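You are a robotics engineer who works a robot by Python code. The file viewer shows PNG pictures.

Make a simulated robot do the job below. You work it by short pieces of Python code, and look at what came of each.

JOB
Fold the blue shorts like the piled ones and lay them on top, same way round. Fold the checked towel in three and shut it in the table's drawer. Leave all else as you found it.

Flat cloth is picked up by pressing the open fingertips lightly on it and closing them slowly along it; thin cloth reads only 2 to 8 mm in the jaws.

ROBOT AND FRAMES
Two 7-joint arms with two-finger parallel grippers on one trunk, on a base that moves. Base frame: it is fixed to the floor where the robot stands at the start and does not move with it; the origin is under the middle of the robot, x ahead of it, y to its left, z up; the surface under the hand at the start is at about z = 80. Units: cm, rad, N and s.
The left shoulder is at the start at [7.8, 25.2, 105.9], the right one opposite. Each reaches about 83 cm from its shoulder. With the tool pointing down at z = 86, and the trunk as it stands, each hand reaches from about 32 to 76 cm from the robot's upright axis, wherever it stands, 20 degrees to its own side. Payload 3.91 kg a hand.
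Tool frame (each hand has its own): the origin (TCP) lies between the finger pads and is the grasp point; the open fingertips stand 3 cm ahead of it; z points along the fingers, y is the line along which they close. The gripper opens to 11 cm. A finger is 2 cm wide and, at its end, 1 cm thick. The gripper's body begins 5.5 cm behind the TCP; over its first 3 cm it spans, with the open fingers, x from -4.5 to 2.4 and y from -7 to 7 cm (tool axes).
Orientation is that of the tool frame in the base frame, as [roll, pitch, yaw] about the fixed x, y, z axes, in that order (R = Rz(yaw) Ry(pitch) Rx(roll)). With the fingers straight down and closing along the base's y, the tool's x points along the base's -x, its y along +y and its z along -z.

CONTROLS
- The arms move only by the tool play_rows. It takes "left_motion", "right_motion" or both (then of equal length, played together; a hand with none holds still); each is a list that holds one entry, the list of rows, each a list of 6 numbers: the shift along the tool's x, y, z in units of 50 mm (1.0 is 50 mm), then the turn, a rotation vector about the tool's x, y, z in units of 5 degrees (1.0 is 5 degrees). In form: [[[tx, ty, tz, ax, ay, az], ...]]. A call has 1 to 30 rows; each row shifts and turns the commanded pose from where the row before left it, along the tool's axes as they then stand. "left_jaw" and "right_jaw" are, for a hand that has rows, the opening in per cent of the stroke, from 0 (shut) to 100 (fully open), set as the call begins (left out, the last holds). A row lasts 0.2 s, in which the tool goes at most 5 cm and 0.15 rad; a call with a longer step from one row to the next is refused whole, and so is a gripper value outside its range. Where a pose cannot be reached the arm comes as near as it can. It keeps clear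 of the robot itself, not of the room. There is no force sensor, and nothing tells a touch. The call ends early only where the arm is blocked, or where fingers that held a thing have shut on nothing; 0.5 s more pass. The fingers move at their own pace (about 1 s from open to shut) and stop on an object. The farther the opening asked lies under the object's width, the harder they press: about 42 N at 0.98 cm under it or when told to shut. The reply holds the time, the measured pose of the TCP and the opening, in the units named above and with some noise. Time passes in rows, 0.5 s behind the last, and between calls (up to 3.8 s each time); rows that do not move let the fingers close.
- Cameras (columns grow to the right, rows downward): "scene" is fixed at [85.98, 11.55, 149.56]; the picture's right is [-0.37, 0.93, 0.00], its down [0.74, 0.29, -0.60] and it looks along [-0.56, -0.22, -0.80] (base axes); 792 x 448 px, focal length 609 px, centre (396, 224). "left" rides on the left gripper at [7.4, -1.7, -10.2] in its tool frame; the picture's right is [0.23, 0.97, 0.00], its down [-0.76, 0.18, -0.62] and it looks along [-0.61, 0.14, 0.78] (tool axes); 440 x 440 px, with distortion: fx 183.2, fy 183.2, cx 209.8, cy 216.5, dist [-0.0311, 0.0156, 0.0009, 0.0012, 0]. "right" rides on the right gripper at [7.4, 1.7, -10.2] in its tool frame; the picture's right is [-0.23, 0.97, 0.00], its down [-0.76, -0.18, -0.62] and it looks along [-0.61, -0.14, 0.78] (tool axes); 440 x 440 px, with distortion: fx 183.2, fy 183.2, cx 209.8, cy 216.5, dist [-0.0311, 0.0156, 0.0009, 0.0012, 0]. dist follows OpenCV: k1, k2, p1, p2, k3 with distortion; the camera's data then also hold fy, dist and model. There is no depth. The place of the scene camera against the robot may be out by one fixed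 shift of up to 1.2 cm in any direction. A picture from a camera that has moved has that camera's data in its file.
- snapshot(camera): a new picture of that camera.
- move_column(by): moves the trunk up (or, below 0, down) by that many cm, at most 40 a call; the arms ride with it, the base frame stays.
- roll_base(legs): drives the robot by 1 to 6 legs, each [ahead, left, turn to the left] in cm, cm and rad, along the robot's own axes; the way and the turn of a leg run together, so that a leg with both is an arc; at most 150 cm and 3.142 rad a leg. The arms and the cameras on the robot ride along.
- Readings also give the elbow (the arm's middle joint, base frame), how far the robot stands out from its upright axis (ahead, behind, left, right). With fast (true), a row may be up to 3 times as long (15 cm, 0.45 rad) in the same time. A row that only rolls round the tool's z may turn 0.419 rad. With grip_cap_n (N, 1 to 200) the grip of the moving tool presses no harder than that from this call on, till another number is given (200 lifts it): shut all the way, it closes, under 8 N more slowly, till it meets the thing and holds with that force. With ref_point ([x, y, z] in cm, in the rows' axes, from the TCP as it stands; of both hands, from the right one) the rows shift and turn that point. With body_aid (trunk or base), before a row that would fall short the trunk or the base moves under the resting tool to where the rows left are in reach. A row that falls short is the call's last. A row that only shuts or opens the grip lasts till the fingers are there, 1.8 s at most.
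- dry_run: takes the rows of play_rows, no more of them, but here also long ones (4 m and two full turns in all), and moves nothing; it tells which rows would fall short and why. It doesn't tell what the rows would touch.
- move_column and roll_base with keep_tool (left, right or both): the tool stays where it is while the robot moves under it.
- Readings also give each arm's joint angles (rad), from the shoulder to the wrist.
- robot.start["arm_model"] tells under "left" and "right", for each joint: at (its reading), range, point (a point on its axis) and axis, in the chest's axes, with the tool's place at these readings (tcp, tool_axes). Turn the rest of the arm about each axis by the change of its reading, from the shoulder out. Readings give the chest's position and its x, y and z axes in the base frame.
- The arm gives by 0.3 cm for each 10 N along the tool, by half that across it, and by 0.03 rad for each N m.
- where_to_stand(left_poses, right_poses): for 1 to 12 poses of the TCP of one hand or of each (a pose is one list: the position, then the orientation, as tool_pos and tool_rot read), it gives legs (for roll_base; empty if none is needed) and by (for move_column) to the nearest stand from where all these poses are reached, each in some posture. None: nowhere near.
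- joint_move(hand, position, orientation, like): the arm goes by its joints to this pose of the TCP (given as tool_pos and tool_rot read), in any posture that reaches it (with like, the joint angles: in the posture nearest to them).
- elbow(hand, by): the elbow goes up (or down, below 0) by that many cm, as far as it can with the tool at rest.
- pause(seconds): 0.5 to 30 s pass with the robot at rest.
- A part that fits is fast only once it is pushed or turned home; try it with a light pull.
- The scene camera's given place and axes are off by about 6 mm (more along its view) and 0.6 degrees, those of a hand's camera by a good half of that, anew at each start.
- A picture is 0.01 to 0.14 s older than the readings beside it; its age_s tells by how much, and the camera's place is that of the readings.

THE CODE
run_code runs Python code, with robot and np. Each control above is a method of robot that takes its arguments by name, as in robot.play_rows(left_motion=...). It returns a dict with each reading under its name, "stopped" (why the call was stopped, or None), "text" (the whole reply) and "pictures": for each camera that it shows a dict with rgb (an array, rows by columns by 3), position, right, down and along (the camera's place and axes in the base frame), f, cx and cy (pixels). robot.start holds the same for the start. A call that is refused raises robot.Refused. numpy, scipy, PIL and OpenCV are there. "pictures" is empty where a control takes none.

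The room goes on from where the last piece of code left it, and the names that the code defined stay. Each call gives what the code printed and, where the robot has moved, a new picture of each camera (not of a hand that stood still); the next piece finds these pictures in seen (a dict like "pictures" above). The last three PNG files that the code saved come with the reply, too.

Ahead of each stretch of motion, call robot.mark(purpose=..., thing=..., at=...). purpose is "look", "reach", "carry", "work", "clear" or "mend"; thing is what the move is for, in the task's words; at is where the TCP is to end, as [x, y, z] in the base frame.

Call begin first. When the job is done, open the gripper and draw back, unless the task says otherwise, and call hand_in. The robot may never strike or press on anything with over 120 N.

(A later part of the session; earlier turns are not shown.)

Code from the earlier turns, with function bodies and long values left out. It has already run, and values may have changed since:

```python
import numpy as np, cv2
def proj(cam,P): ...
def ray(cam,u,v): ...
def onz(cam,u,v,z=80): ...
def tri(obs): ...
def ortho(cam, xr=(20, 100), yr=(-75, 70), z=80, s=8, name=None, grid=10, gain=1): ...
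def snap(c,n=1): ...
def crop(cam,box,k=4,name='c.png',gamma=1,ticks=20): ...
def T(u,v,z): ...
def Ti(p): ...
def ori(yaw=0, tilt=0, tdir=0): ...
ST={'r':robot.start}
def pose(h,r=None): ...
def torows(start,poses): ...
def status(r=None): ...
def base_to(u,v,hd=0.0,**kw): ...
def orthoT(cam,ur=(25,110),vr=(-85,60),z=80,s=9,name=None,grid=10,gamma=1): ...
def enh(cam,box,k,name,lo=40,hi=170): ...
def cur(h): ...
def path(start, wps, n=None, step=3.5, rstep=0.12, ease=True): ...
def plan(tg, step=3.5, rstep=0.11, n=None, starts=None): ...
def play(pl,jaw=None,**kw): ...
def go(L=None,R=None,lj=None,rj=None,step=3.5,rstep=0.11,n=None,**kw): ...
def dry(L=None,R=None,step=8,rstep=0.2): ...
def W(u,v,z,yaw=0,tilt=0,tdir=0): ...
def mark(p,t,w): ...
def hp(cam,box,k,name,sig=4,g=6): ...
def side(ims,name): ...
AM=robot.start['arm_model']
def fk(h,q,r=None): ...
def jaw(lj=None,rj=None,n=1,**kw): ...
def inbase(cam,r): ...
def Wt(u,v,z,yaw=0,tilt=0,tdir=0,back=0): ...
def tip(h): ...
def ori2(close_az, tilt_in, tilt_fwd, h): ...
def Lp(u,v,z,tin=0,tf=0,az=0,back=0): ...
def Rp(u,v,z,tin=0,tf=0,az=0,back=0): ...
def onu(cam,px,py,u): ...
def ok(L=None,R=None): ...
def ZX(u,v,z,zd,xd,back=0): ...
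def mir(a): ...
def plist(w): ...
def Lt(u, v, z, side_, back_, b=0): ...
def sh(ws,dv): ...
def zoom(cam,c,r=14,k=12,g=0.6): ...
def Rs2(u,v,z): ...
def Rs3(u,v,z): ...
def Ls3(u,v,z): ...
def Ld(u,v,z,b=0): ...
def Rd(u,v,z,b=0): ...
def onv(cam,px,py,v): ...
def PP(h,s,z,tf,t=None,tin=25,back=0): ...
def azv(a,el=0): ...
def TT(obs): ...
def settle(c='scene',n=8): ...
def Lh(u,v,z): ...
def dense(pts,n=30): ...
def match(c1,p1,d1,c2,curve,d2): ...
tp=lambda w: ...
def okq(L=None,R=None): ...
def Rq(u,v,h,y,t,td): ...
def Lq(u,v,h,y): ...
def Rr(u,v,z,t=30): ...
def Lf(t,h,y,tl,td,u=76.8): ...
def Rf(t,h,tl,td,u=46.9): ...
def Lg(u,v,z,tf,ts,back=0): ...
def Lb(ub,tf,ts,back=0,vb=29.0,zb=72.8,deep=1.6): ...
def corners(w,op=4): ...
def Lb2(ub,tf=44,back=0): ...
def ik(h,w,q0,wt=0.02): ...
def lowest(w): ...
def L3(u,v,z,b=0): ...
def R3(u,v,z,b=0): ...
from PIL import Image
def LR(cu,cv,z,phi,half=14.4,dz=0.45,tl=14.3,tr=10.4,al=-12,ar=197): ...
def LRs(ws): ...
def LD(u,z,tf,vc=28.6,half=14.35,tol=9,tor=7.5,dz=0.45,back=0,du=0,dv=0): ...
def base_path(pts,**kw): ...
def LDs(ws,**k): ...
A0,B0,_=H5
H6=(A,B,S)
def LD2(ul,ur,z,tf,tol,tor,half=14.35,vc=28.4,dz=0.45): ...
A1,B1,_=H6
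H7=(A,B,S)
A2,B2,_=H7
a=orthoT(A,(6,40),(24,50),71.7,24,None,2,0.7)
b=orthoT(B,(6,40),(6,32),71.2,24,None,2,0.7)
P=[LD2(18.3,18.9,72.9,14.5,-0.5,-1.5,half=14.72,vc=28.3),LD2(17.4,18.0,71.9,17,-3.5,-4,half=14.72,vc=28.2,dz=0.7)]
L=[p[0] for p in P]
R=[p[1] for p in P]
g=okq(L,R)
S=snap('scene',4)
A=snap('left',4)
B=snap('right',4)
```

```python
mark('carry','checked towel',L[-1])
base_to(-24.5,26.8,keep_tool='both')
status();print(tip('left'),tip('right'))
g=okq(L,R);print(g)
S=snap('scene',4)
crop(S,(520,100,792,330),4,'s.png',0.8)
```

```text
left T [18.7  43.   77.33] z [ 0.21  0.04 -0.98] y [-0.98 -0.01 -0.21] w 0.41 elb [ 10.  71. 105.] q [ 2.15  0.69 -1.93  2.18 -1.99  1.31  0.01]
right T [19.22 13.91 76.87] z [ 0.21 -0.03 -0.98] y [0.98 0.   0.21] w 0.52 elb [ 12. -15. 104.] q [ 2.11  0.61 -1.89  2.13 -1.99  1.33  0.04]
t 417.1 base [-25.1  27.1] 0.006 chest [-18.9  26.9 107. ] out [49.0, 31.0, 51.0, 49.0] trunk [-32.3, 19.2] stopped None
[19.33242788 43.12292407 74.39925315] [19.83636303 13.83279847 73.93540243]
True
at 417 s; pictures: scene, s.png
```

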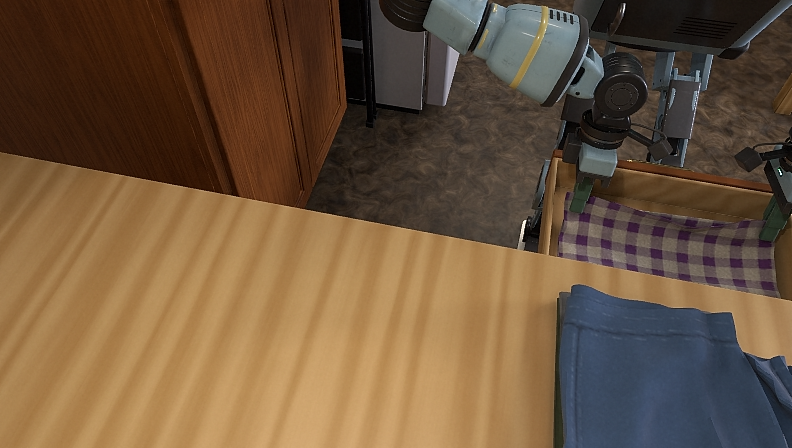

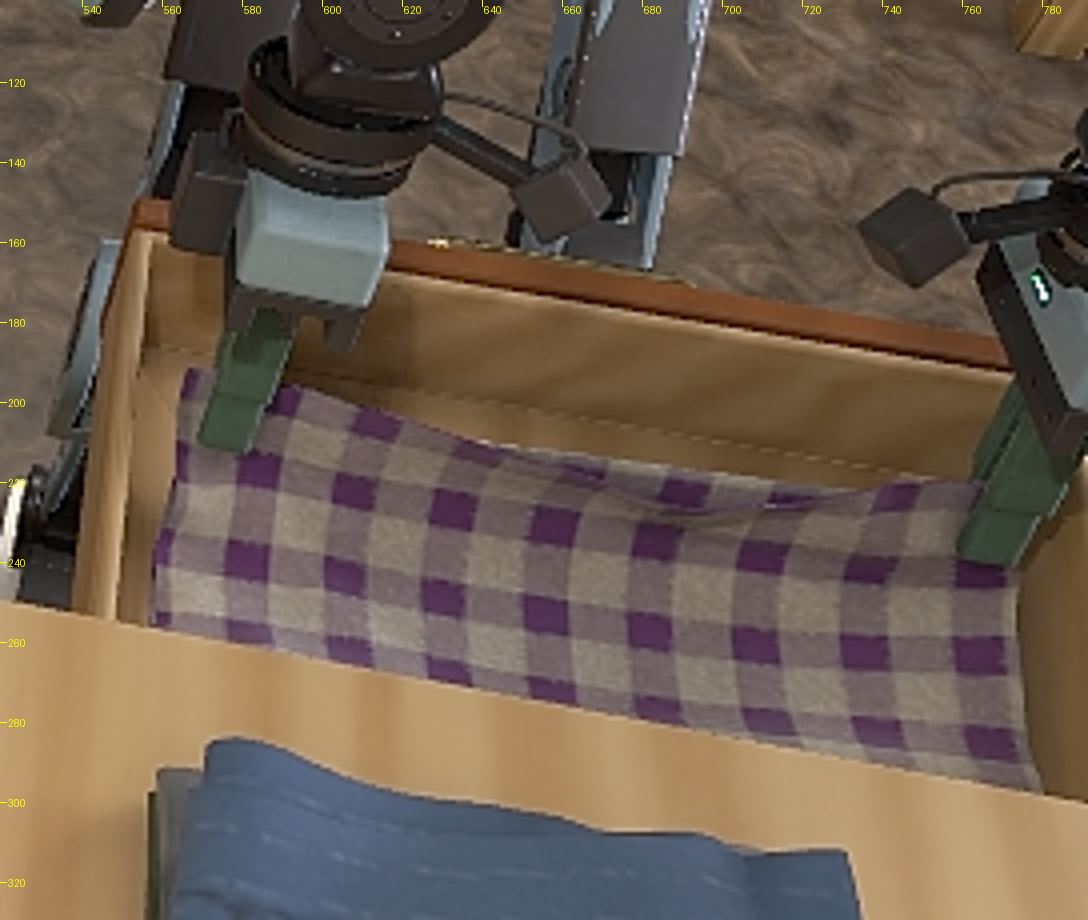

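```python
mark('carry','checked towel',L[-1])
go(L=L,R=R,n=6)
status();print(tip('left'),tip('right'))
S=snap('scene',4);A=snap('left',4);B=snap('right',4)
crop(S,(520,100,792,330),4,'s.png',0.8)
side([crop(A,(60,0,400,260),2.4,None,0.7),crop(B,(40,0,380,260),2.4,None,0.7)],'h.png')
```

```text
left T [16.56 43.06 75.5 ] z [ 0.29 -0.06 -0.96] y [-0.96  0.   -0.29] w 0.41 elb [  8.  73. 103.] q [ 2.08  0.77 -1.96  2.29 -2.2   1.23  0.09]
right T [17.05 13.29 74.76] z [ 0.29  0.07 -0.96] y [ 0.96 -0.    0.29] w 0.52 elb [ 10. -17. 102.] q [ 2.04  0.69 -1.93  2.24 -2.22  1.25  0.13]
t 418.7 base [-25.1  27.1] 0.006 chest [-18.9  26.9 107.1] out [46.0, 31.0, 54.0, 52.0] trunk [-32.3, 19.2] stopped None
[17.41948017 42.880644   72.63114254] [17.91952143 13.495374   71.89462104]
at 419 s; pictures: scene, right, left, s.png, h.png
```

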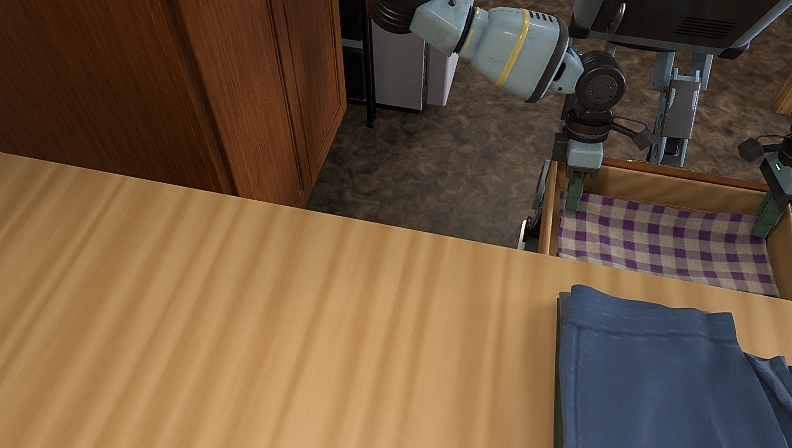

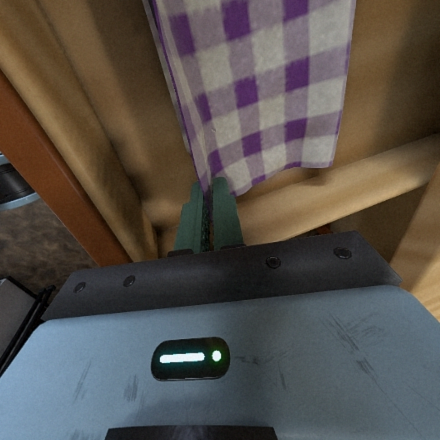

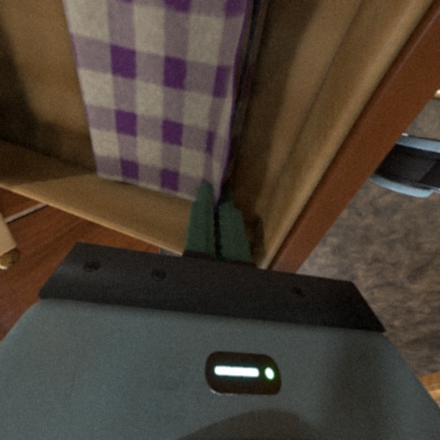

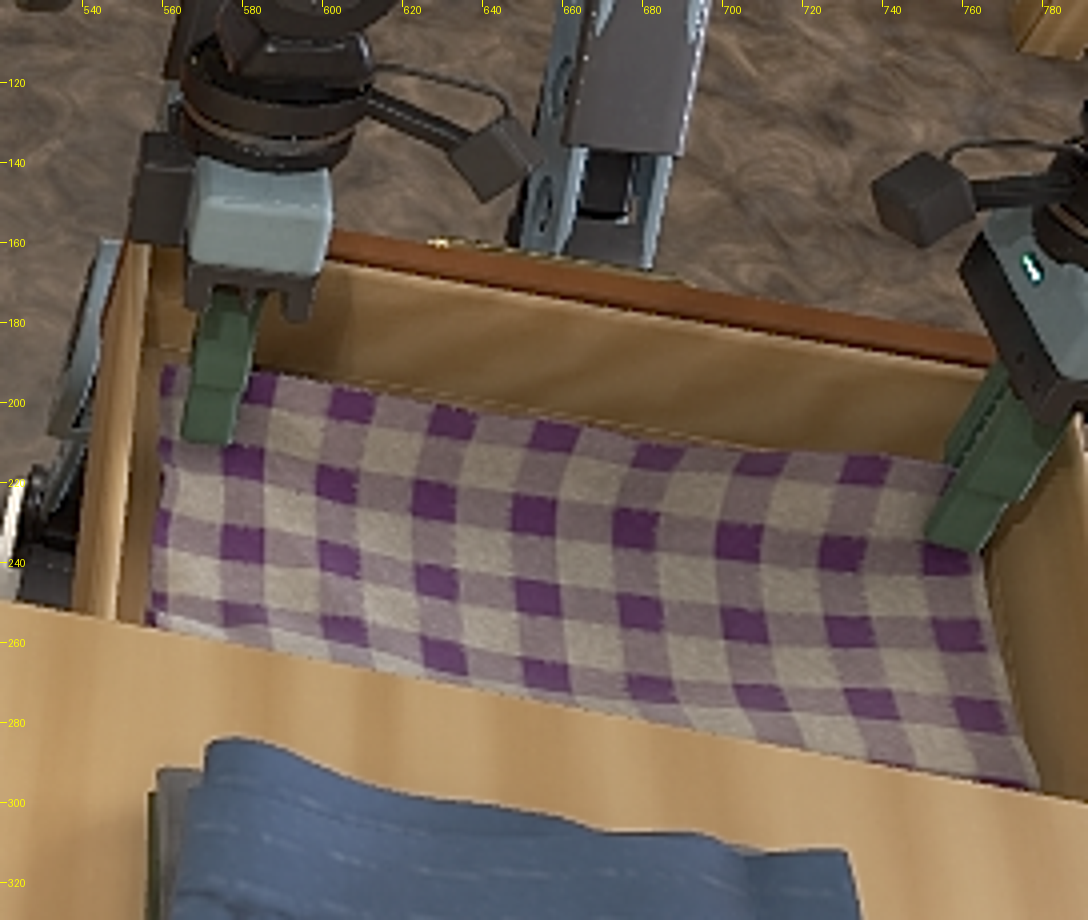

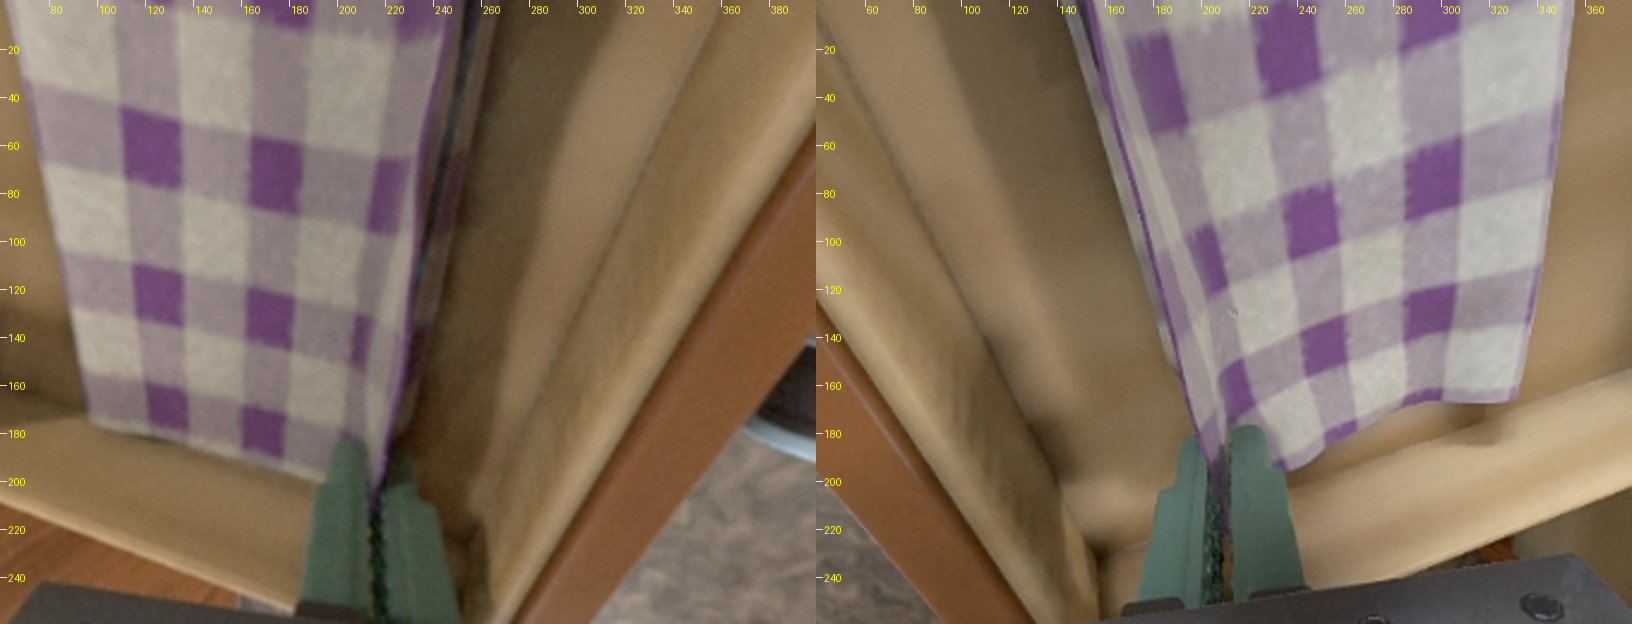

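```python
P=[LD2(17.1,17.6,73.3,16,-3,-3.5,half=14.72,vc=28.2,dz=0.7),LD2(16.7,17.0,75.5,13,-1,-1.5,half=14.72,vc=28.2,dz=0.7),LD2(16.3,16.5,81,10,2,2,half=14.72,vc=28.2,dz=0.5)];L=[p[0] for p in P];R=[p[1] for p in P]
g=okq(L,R);print(g)
if g is True:
    mark('clear','checked towel',L[-1])
    jaw(20,20)
    go(L=L,R=R,step=1.6)
status();print(tip('left'),tip('right'))
S=snap('scene',4);A=snap('left',4);B=snap('right',4)
crop(S,(520,100,792,330),4,'s.png',0.8)
side([crop(A,(60,0,400,260),2.4,None,0.7),crop(B,(40,0,380,260),2.4,None,0.7)],'h.png')
```

```text
True
t 423.8 widths 2.21 2.23 z 75.49 74.76
left T [15.76 42.82 84.53] z [ 0.18  0.03 -0.98] y [-0.98  0.   -0.18] w 2.21 elb [  9.  72. 109.] q [ 2.3   0.74 -1.84  2.31 -1.77  1.4   0.02]
right T [15.93 13.64 84.  ] z [ 0.18 -0.03 -0.98] y [0.98 0.   0.18] w 2.23 elb [ 11. -16. 108.] q [ 2.24  0.65 -1.8   2.27 -1.79  1.44  0.08]
t 425.7 base [-25.1  27.1] 0.006 chest [-18.9  26.9 107. ] out [46.0, 31.0, 52.0, 50.0] trunk [-32.3, 19.2] stopped None
[16.28451226 42.90972994 81.57789781] [16.46004534 13.54299031 81.04807498]
at 426 s; pictures: scene, right, left, s.png, h.png
```

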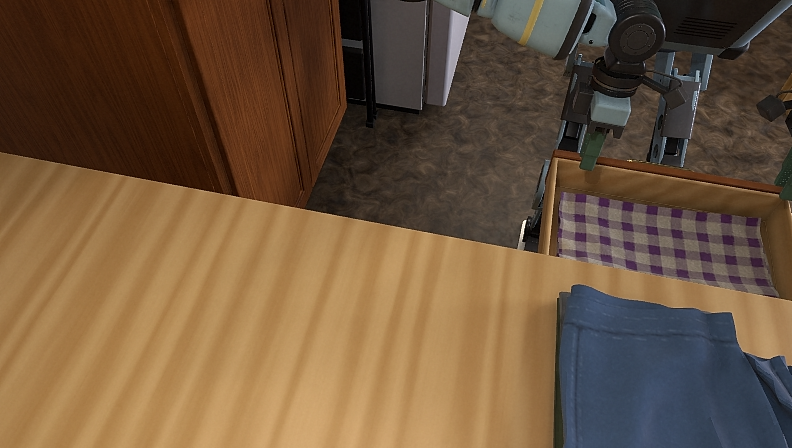

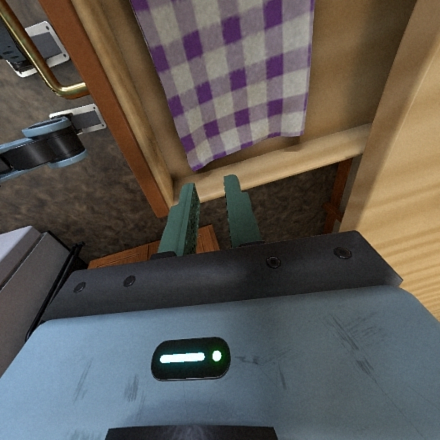

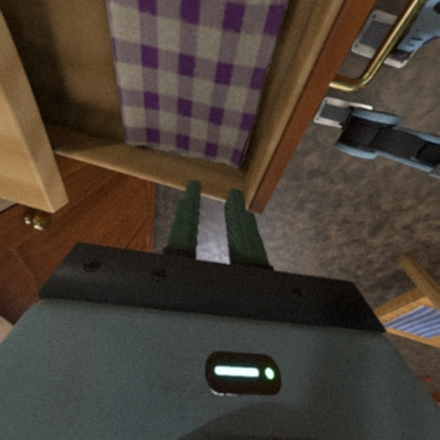

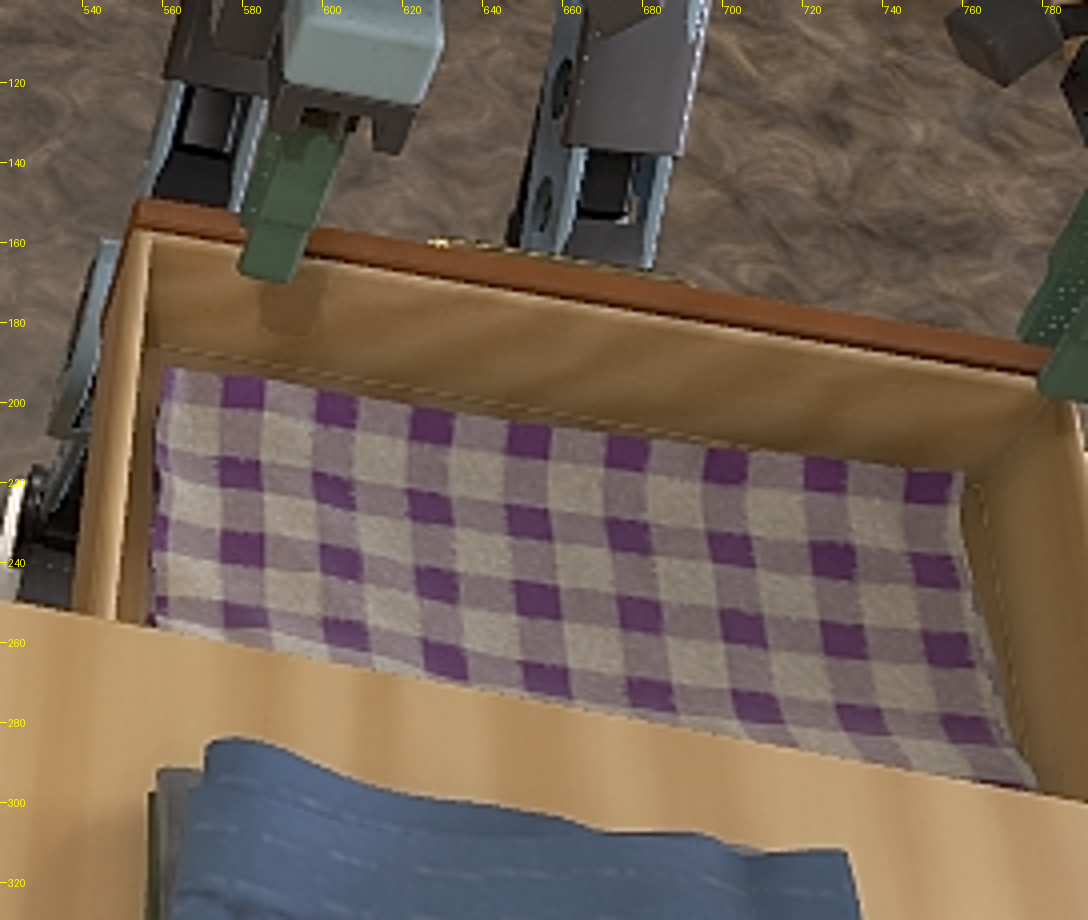

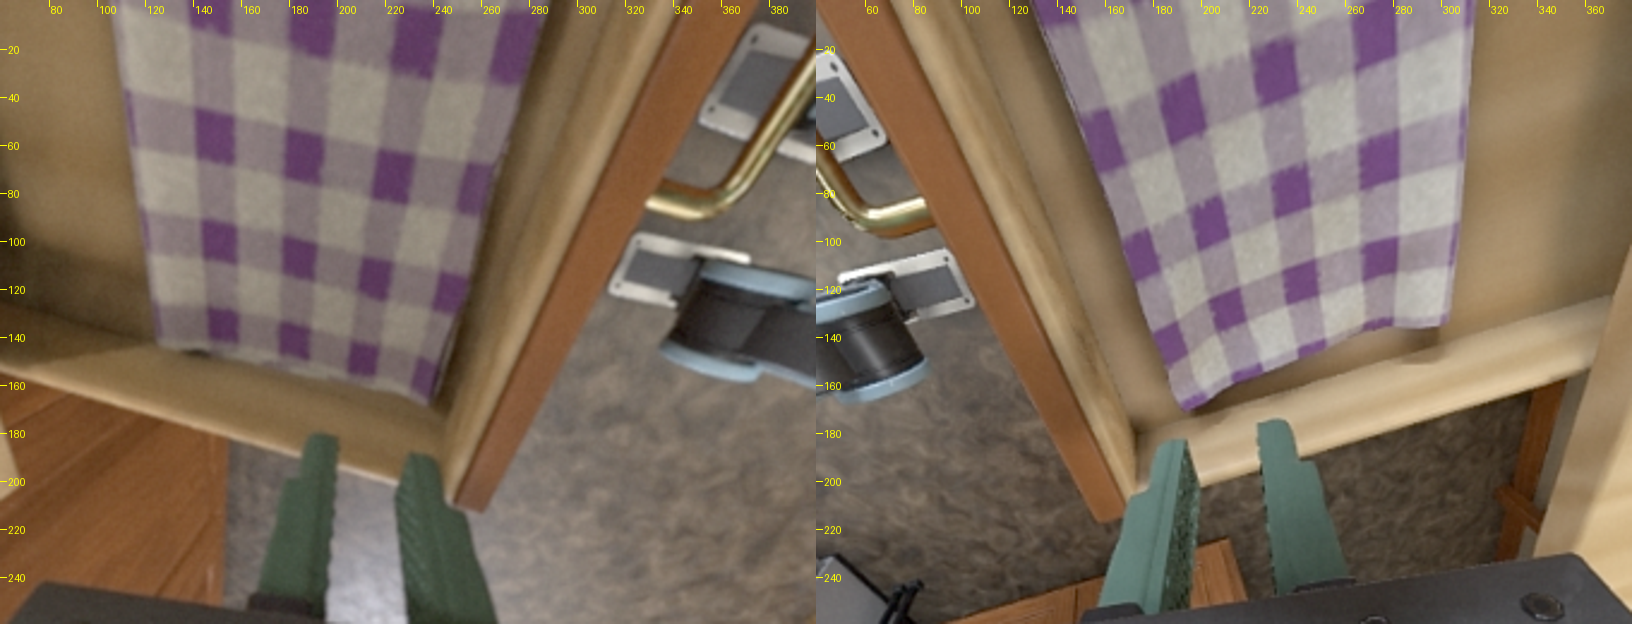

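```python
H8=(A,B,S)
a=orthoT(A,(2,40),(22,52),77,20,None,2,0.7);b=orthoT(A,(2,40),(22,52),71.7,20,None,2,0.7);c=orthoT(B,(2,40),(6,32),71,20,None,2,0.7)
side([a,b,c],'o.png')
def LP(u,z,tf,v=39.6,to=8):
    t=np.radians
    return ZX(u,v,z,[np.tan(t(tf)),np.tan(t(to)),-1],(0,-1,0))
def RP(u,v,z,tf,to):
    t=np.radians
    return ZX(u,v,z,[np.tan(t(tf)),-np.tan(t(to)),-1],(0,1,0))
L=[LP(10.5,81,5,41.5,6),LP(7.6,78.5,2,40.2,8),LP(7.5,74.4,3),LP(12,74,9),LP(20,73.7,21),LP(27,73.6,29),LP(31.5,73.6,32)]
R=[RP(16.3,9,84,9,3),RP(16,4.5,86.5,8,3),RP(15.7,2,88,8,3)]+[RP(15.5,1,88.5,8,3)]*4
print(okq(L,R))
ql=np.array(ST['r']['left_joint angles'])
for w in L+[LP(34.3,73.6,33)]:
    ql,e=ik('left',w,ql);print(ql.round(2),round(e,2),Ti(fk('left',ql)[2][3]).round(0), corners(w)[:,2].min().round(1))
print(AM['left']['range'])
```

```text
True
[ 2.29  0.62 -1.85  2.39 -1.69  1.47  0.2 ] 0.0 [ 11.  69. 110.] 88.6
[ 2.23  0.53 -1.88  2.4  -1.7   1.48  0.3 ] 0.0 [ 13.  66. 108.] 86.3
[ 2.15  0.49 -1.96  2.36 -1.84  1.45  0.34] 0.0 [ 13.  65. 105.] 82.1
[ 2.16  0.49 -1.98  2.29 -1.94  1.44  0.3 ] 0.0 [ 13.  65. 106.] 80.9
[ 2.18  0.48 -2.02  2.17 -2.14  1.4   0.26] 0.0 [ 13.  65. 106.] 78.8
[ 2.17  0.47 -2.04  2.02 -2.26  1.33  0.21] 0.0 [ 14.  65. 106.] 77.3
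[ 2.17  0.45 -2.04  1.89 -2.29  1.26  0.15] 0.0 [ 14.  64. 106.] 76.8
[ 2.16  0.43 -2.04  1.79 -2.28  1.21  0.1 ] 0.0 [ 14.  63. 105.] 76.6
[[-1.15192, 2.96706], [-0.40143, 2.56563], [-2.56563, 2.56563], [0.03491, 2.51327], [-2.86234, 2.86234], [-2.00713, 2.00713], [-3.00197, 3.00197]]
at 426 s; pictures: scene, o.png
```

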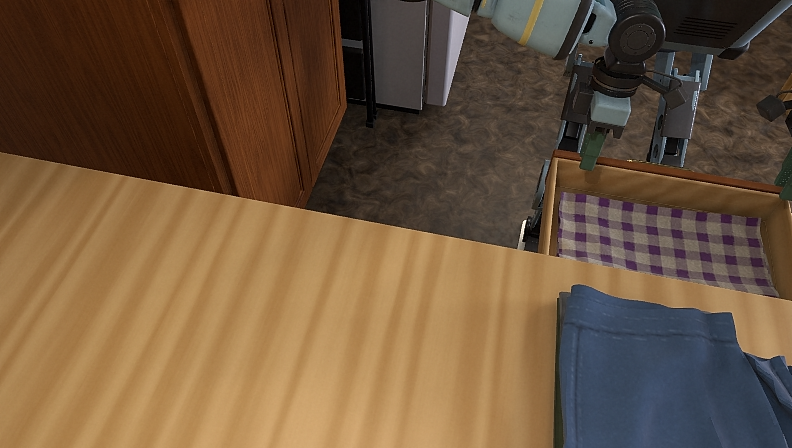

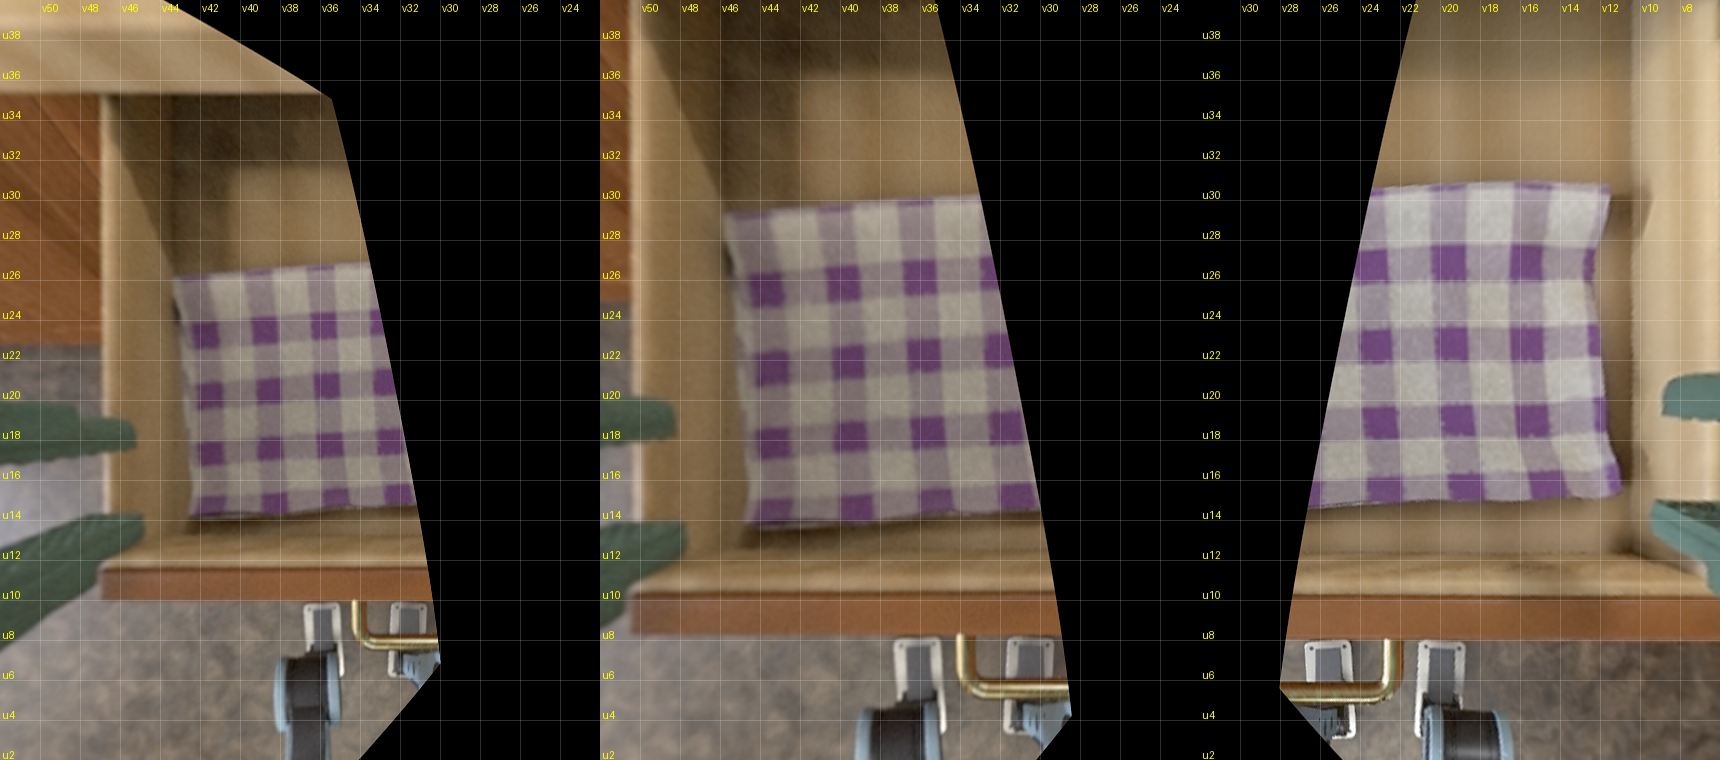

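```python
mark('reach',"table's drawer",L[2])
go(L=L[:3],R=R[:2]+[R[3]],lj=0,rj=60,step=2.2)
print(tip('left'),ST['r']['left_width'])
if not ST['r']['stopped']:
    mark('work',"table's drawer",L[-1])
    go(L=L[3:],step=1.7)
status();print(tip('left'))
S=snap('scene',4);A=snap('left',4)
crop(S,(520,100,792,330),4,'s.png',0.8)
crop(A,(0,0,440,300),3,'h.png',0.7)
```

```text
[ 7.43613052 39.55505154 74.45300432] 0.0
left off by [-0.2   0.08  0.03] 0.009
left T [29.72 39.33 76.16] z [ 0.52  0.12 -0.85] y [-0.85  0.   -0.52] w 0.0 elb [ 14.  64. 105.] q [ 2.15  0.45 -2.03  1.89 -2.29  1.26  0.13]
right T [14.97  1.22 91.51] z [ 0.14 -0.06 -0.99] y [ 0.99 -0.    0.14] w 6.62 elb [  1. -26. 111.] q [ 2.42  1.08 -1.73  2.37 -1.57  1.56 -0.28]
t 431.1 base [-25.1  27.1] 0.006 chest [-19.   26.9 107.2] out [57.0, 31.0, 44.0, 60.0] trunk [-32.3, 19.2] stopped None
[31.27664209 39.67460616 73.62108145]
at 431 s; pictures: scene, right, left, s.png, h.png
```

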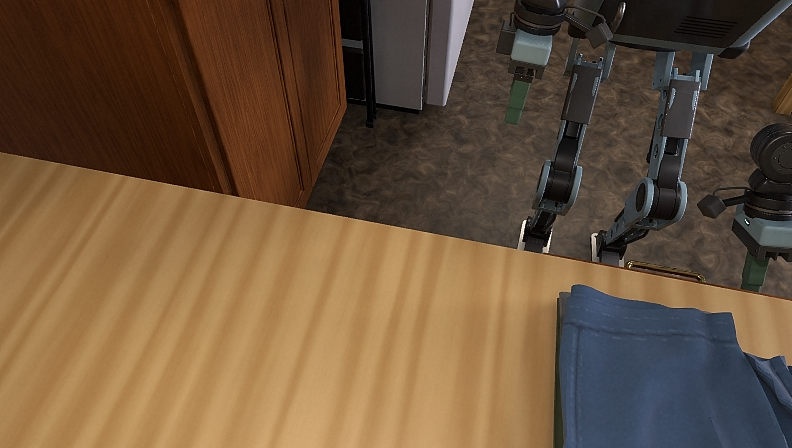

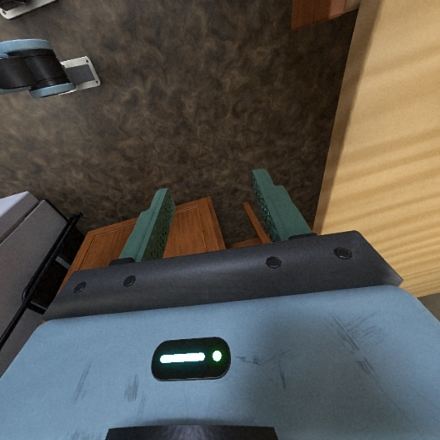

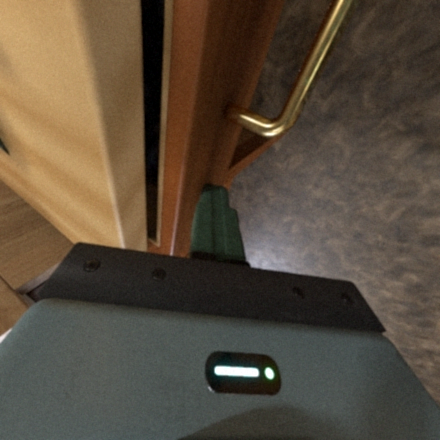

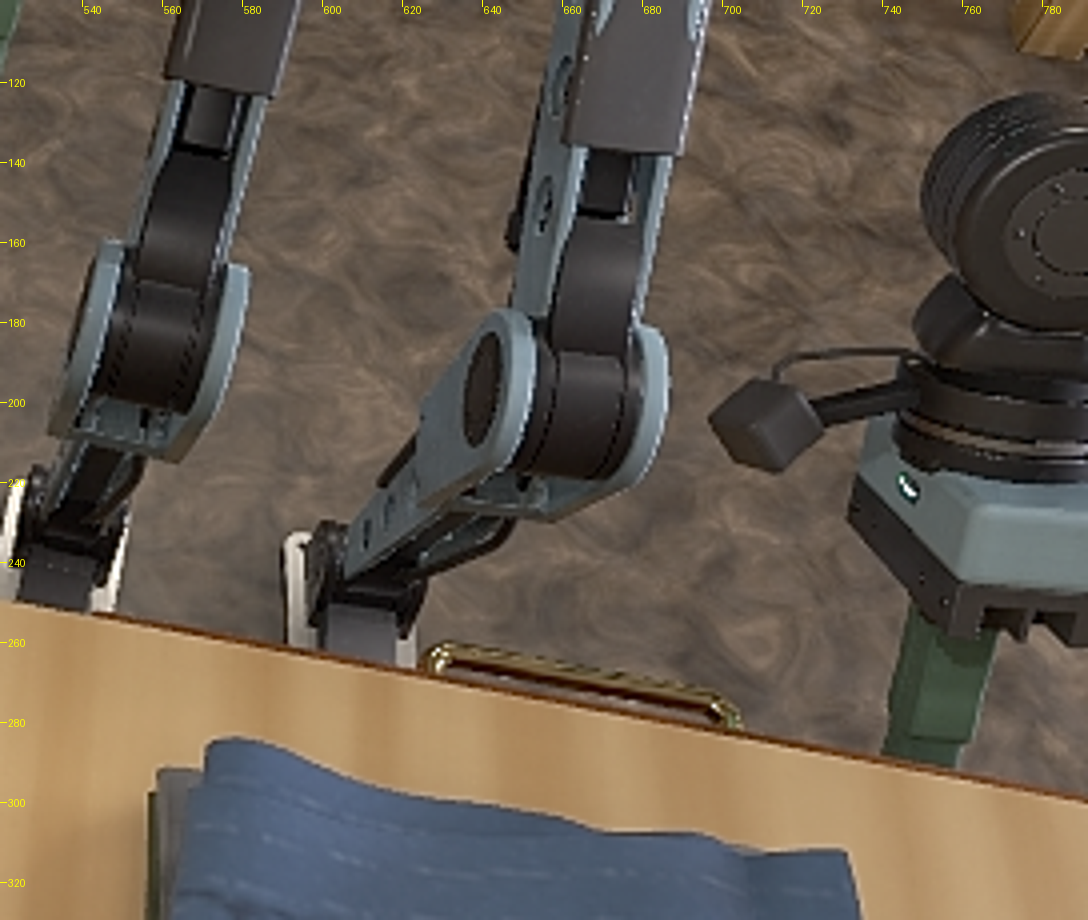

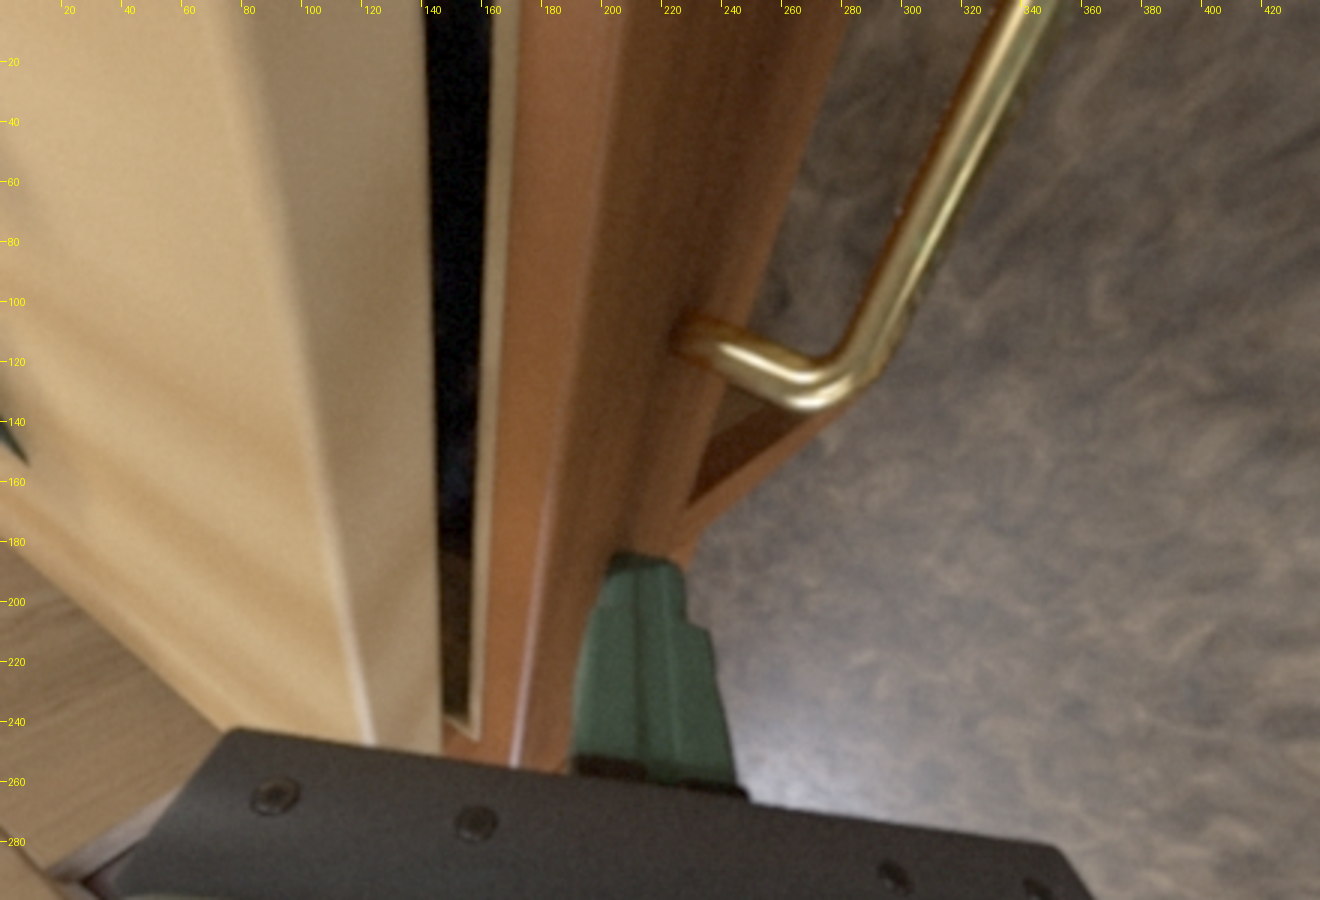

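```python
mark('work',"table's drawer",LP(34.4,73.6,33))
for u in (33.7,34.45,35.0,35.5):
    go(L=[LP(u,73.6,33)],n=3 if u<34 else 2)
    t=tip('left');print(u,t.round(2),round(u-t[0],2))
    if u-t[0]>0.42 or ST['r']['stopped']: break
S=snap('scene',4);A=snap('left',4)
crop(S,(520,100,792,330),4,'s.png',0.8)
crop(A,(0,0,440,300),3,'h.png',0.7)
```

```text
33.7 [33.5  39.66 73.59] 0.2
left off by [-0.25  0.06 -0.01] 0.007
34.45 [34.19 39.67 73.59] 0.26
left off by [-0.66  0.07  0.02] 0.014
35.0 [34.31 39.67 73.6 ] 0.69
at 433 s; pictures: scene, left, s.png, h.png
```

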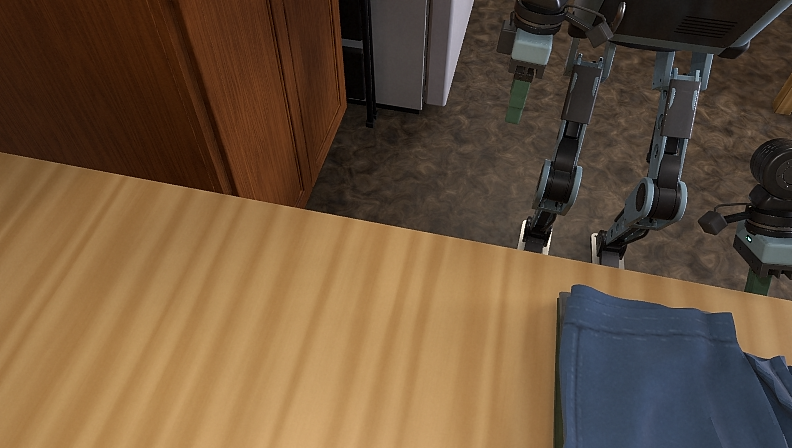

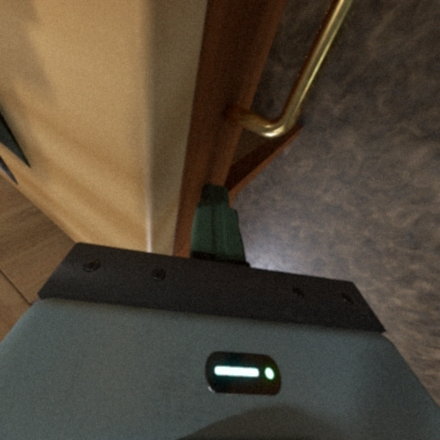

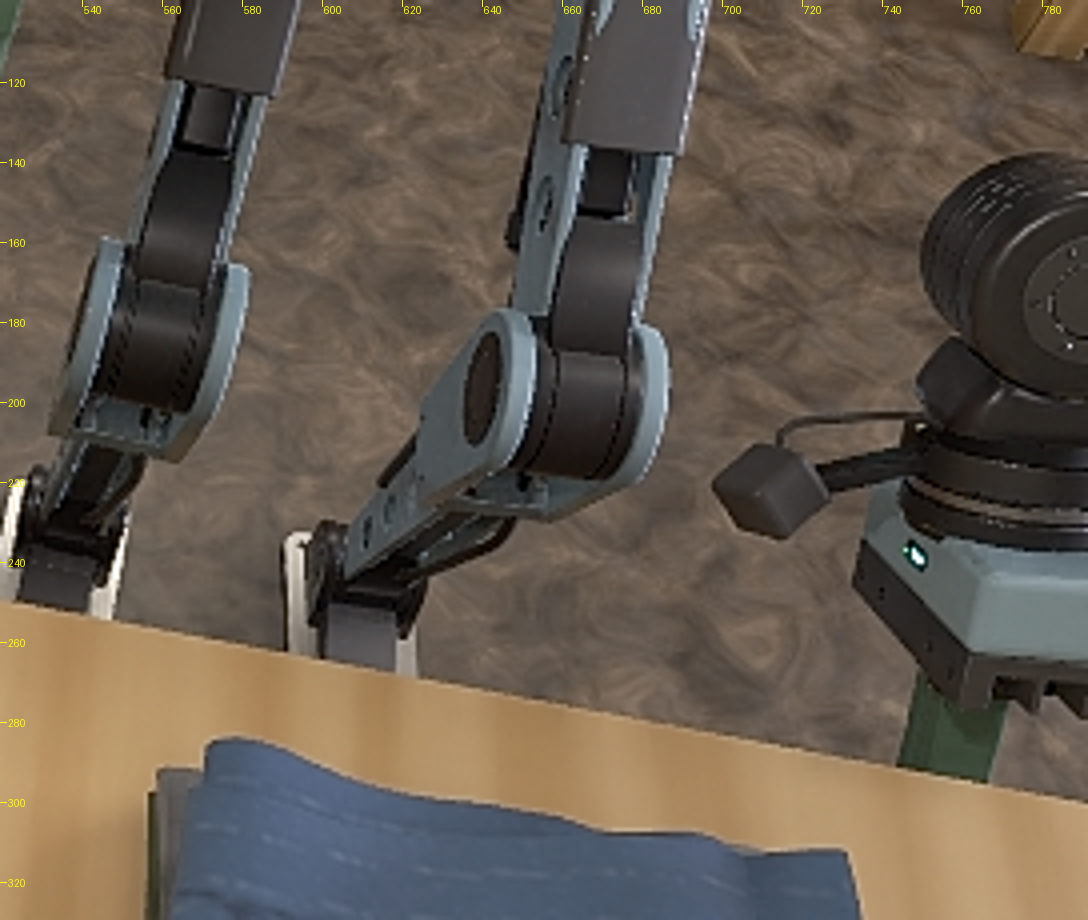

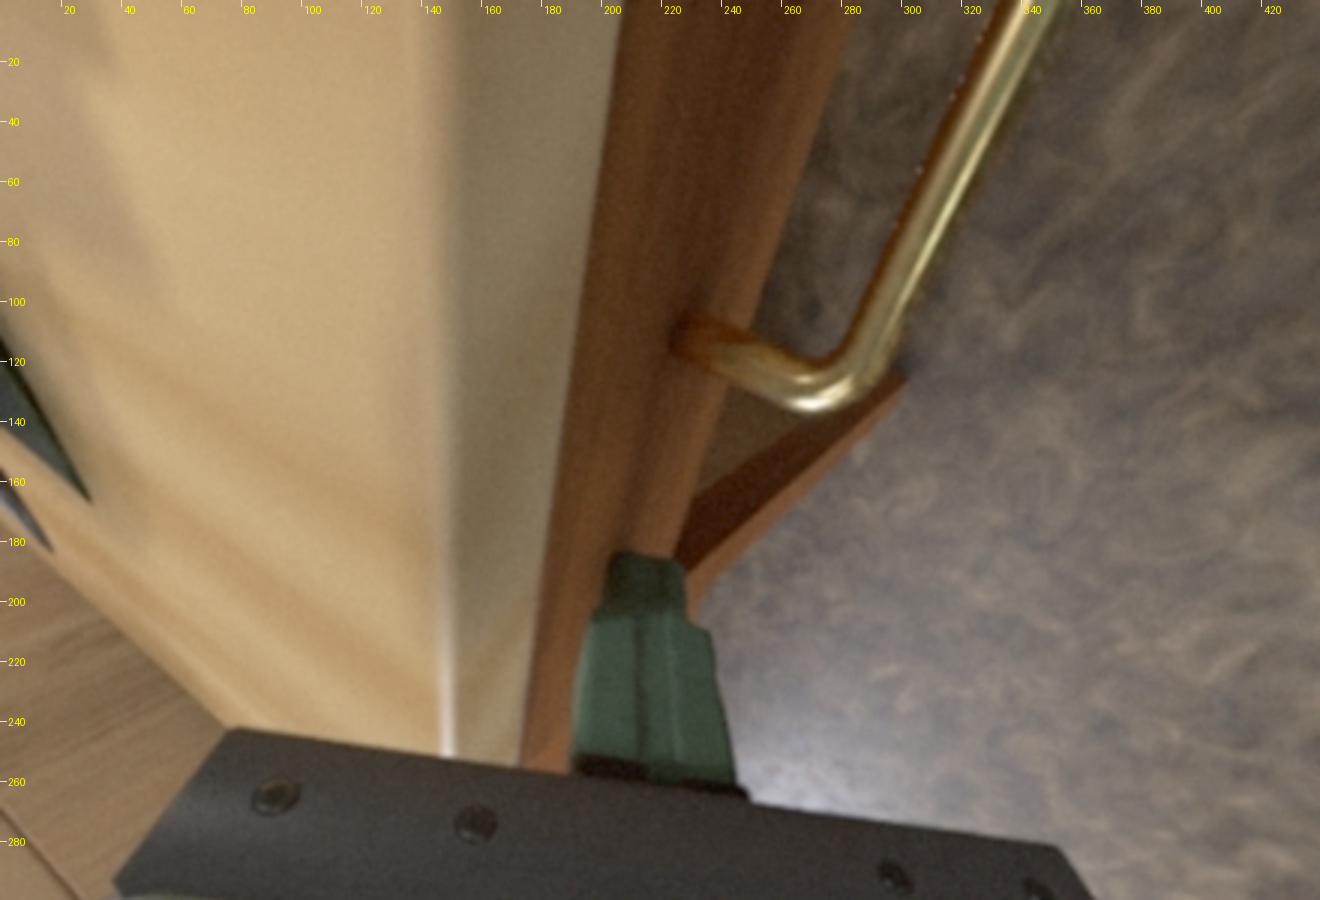

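```python
L=[LP(29.5,74.5,31),LP(24,82,20,42),LP(20,90,10,45)]
print(okq(L))
mark('clear',"table's drawer",L[-1])
go(L=L[:1],step=2.5)
Am=snap('left',2)
go(L=L[1:],lj=100,step=3)
status()
S=snap('scene',6);A=snap('left',4);B=snap('right',4)
Image.fromarray(S['rgb']).resize((1584,896),Image.LANCZOS).save('s.png')
side([crop(Am,(0,0,440,440),1.6,None,0.7),crop(A,(0,0,440,440),1.6,None,0.7)],'h.png')
S0=robot.start['pictures']['scene']
Image.fromarray(S0['rgb']).resize((1584,896),Image.LANCZOS).save('s0.png')
```

```text
True
left T [19.41 44.62 92.95] z [ 0.17  0.13 -0.98] y [-0.99  0.   -0.17] w 10.96 elb [  8.  72. 115.] q [ 2.51  0.71 -1.8   2.16 -1.52  1.54 -0.14]
right T [15.    1.21 91.51] z [ 0.14 -0.06 -0.99] y [ 0.99 -0.    0.14] w 6.62 elb [  1. -26. 111.] q [ 2.42  1.08 -1.73  2.37 -1.56  1.56 -0.28]
t 436.8 base [-25.1  27.1] 0.006 chest [-18.9  26.9 107. ] out [51.0, 31.0, 52.0, 60.0] trunk [-32.3, 19.2] stopped None
at 437 s; pictures: scene, left, s.png, h.png, s0.png
```

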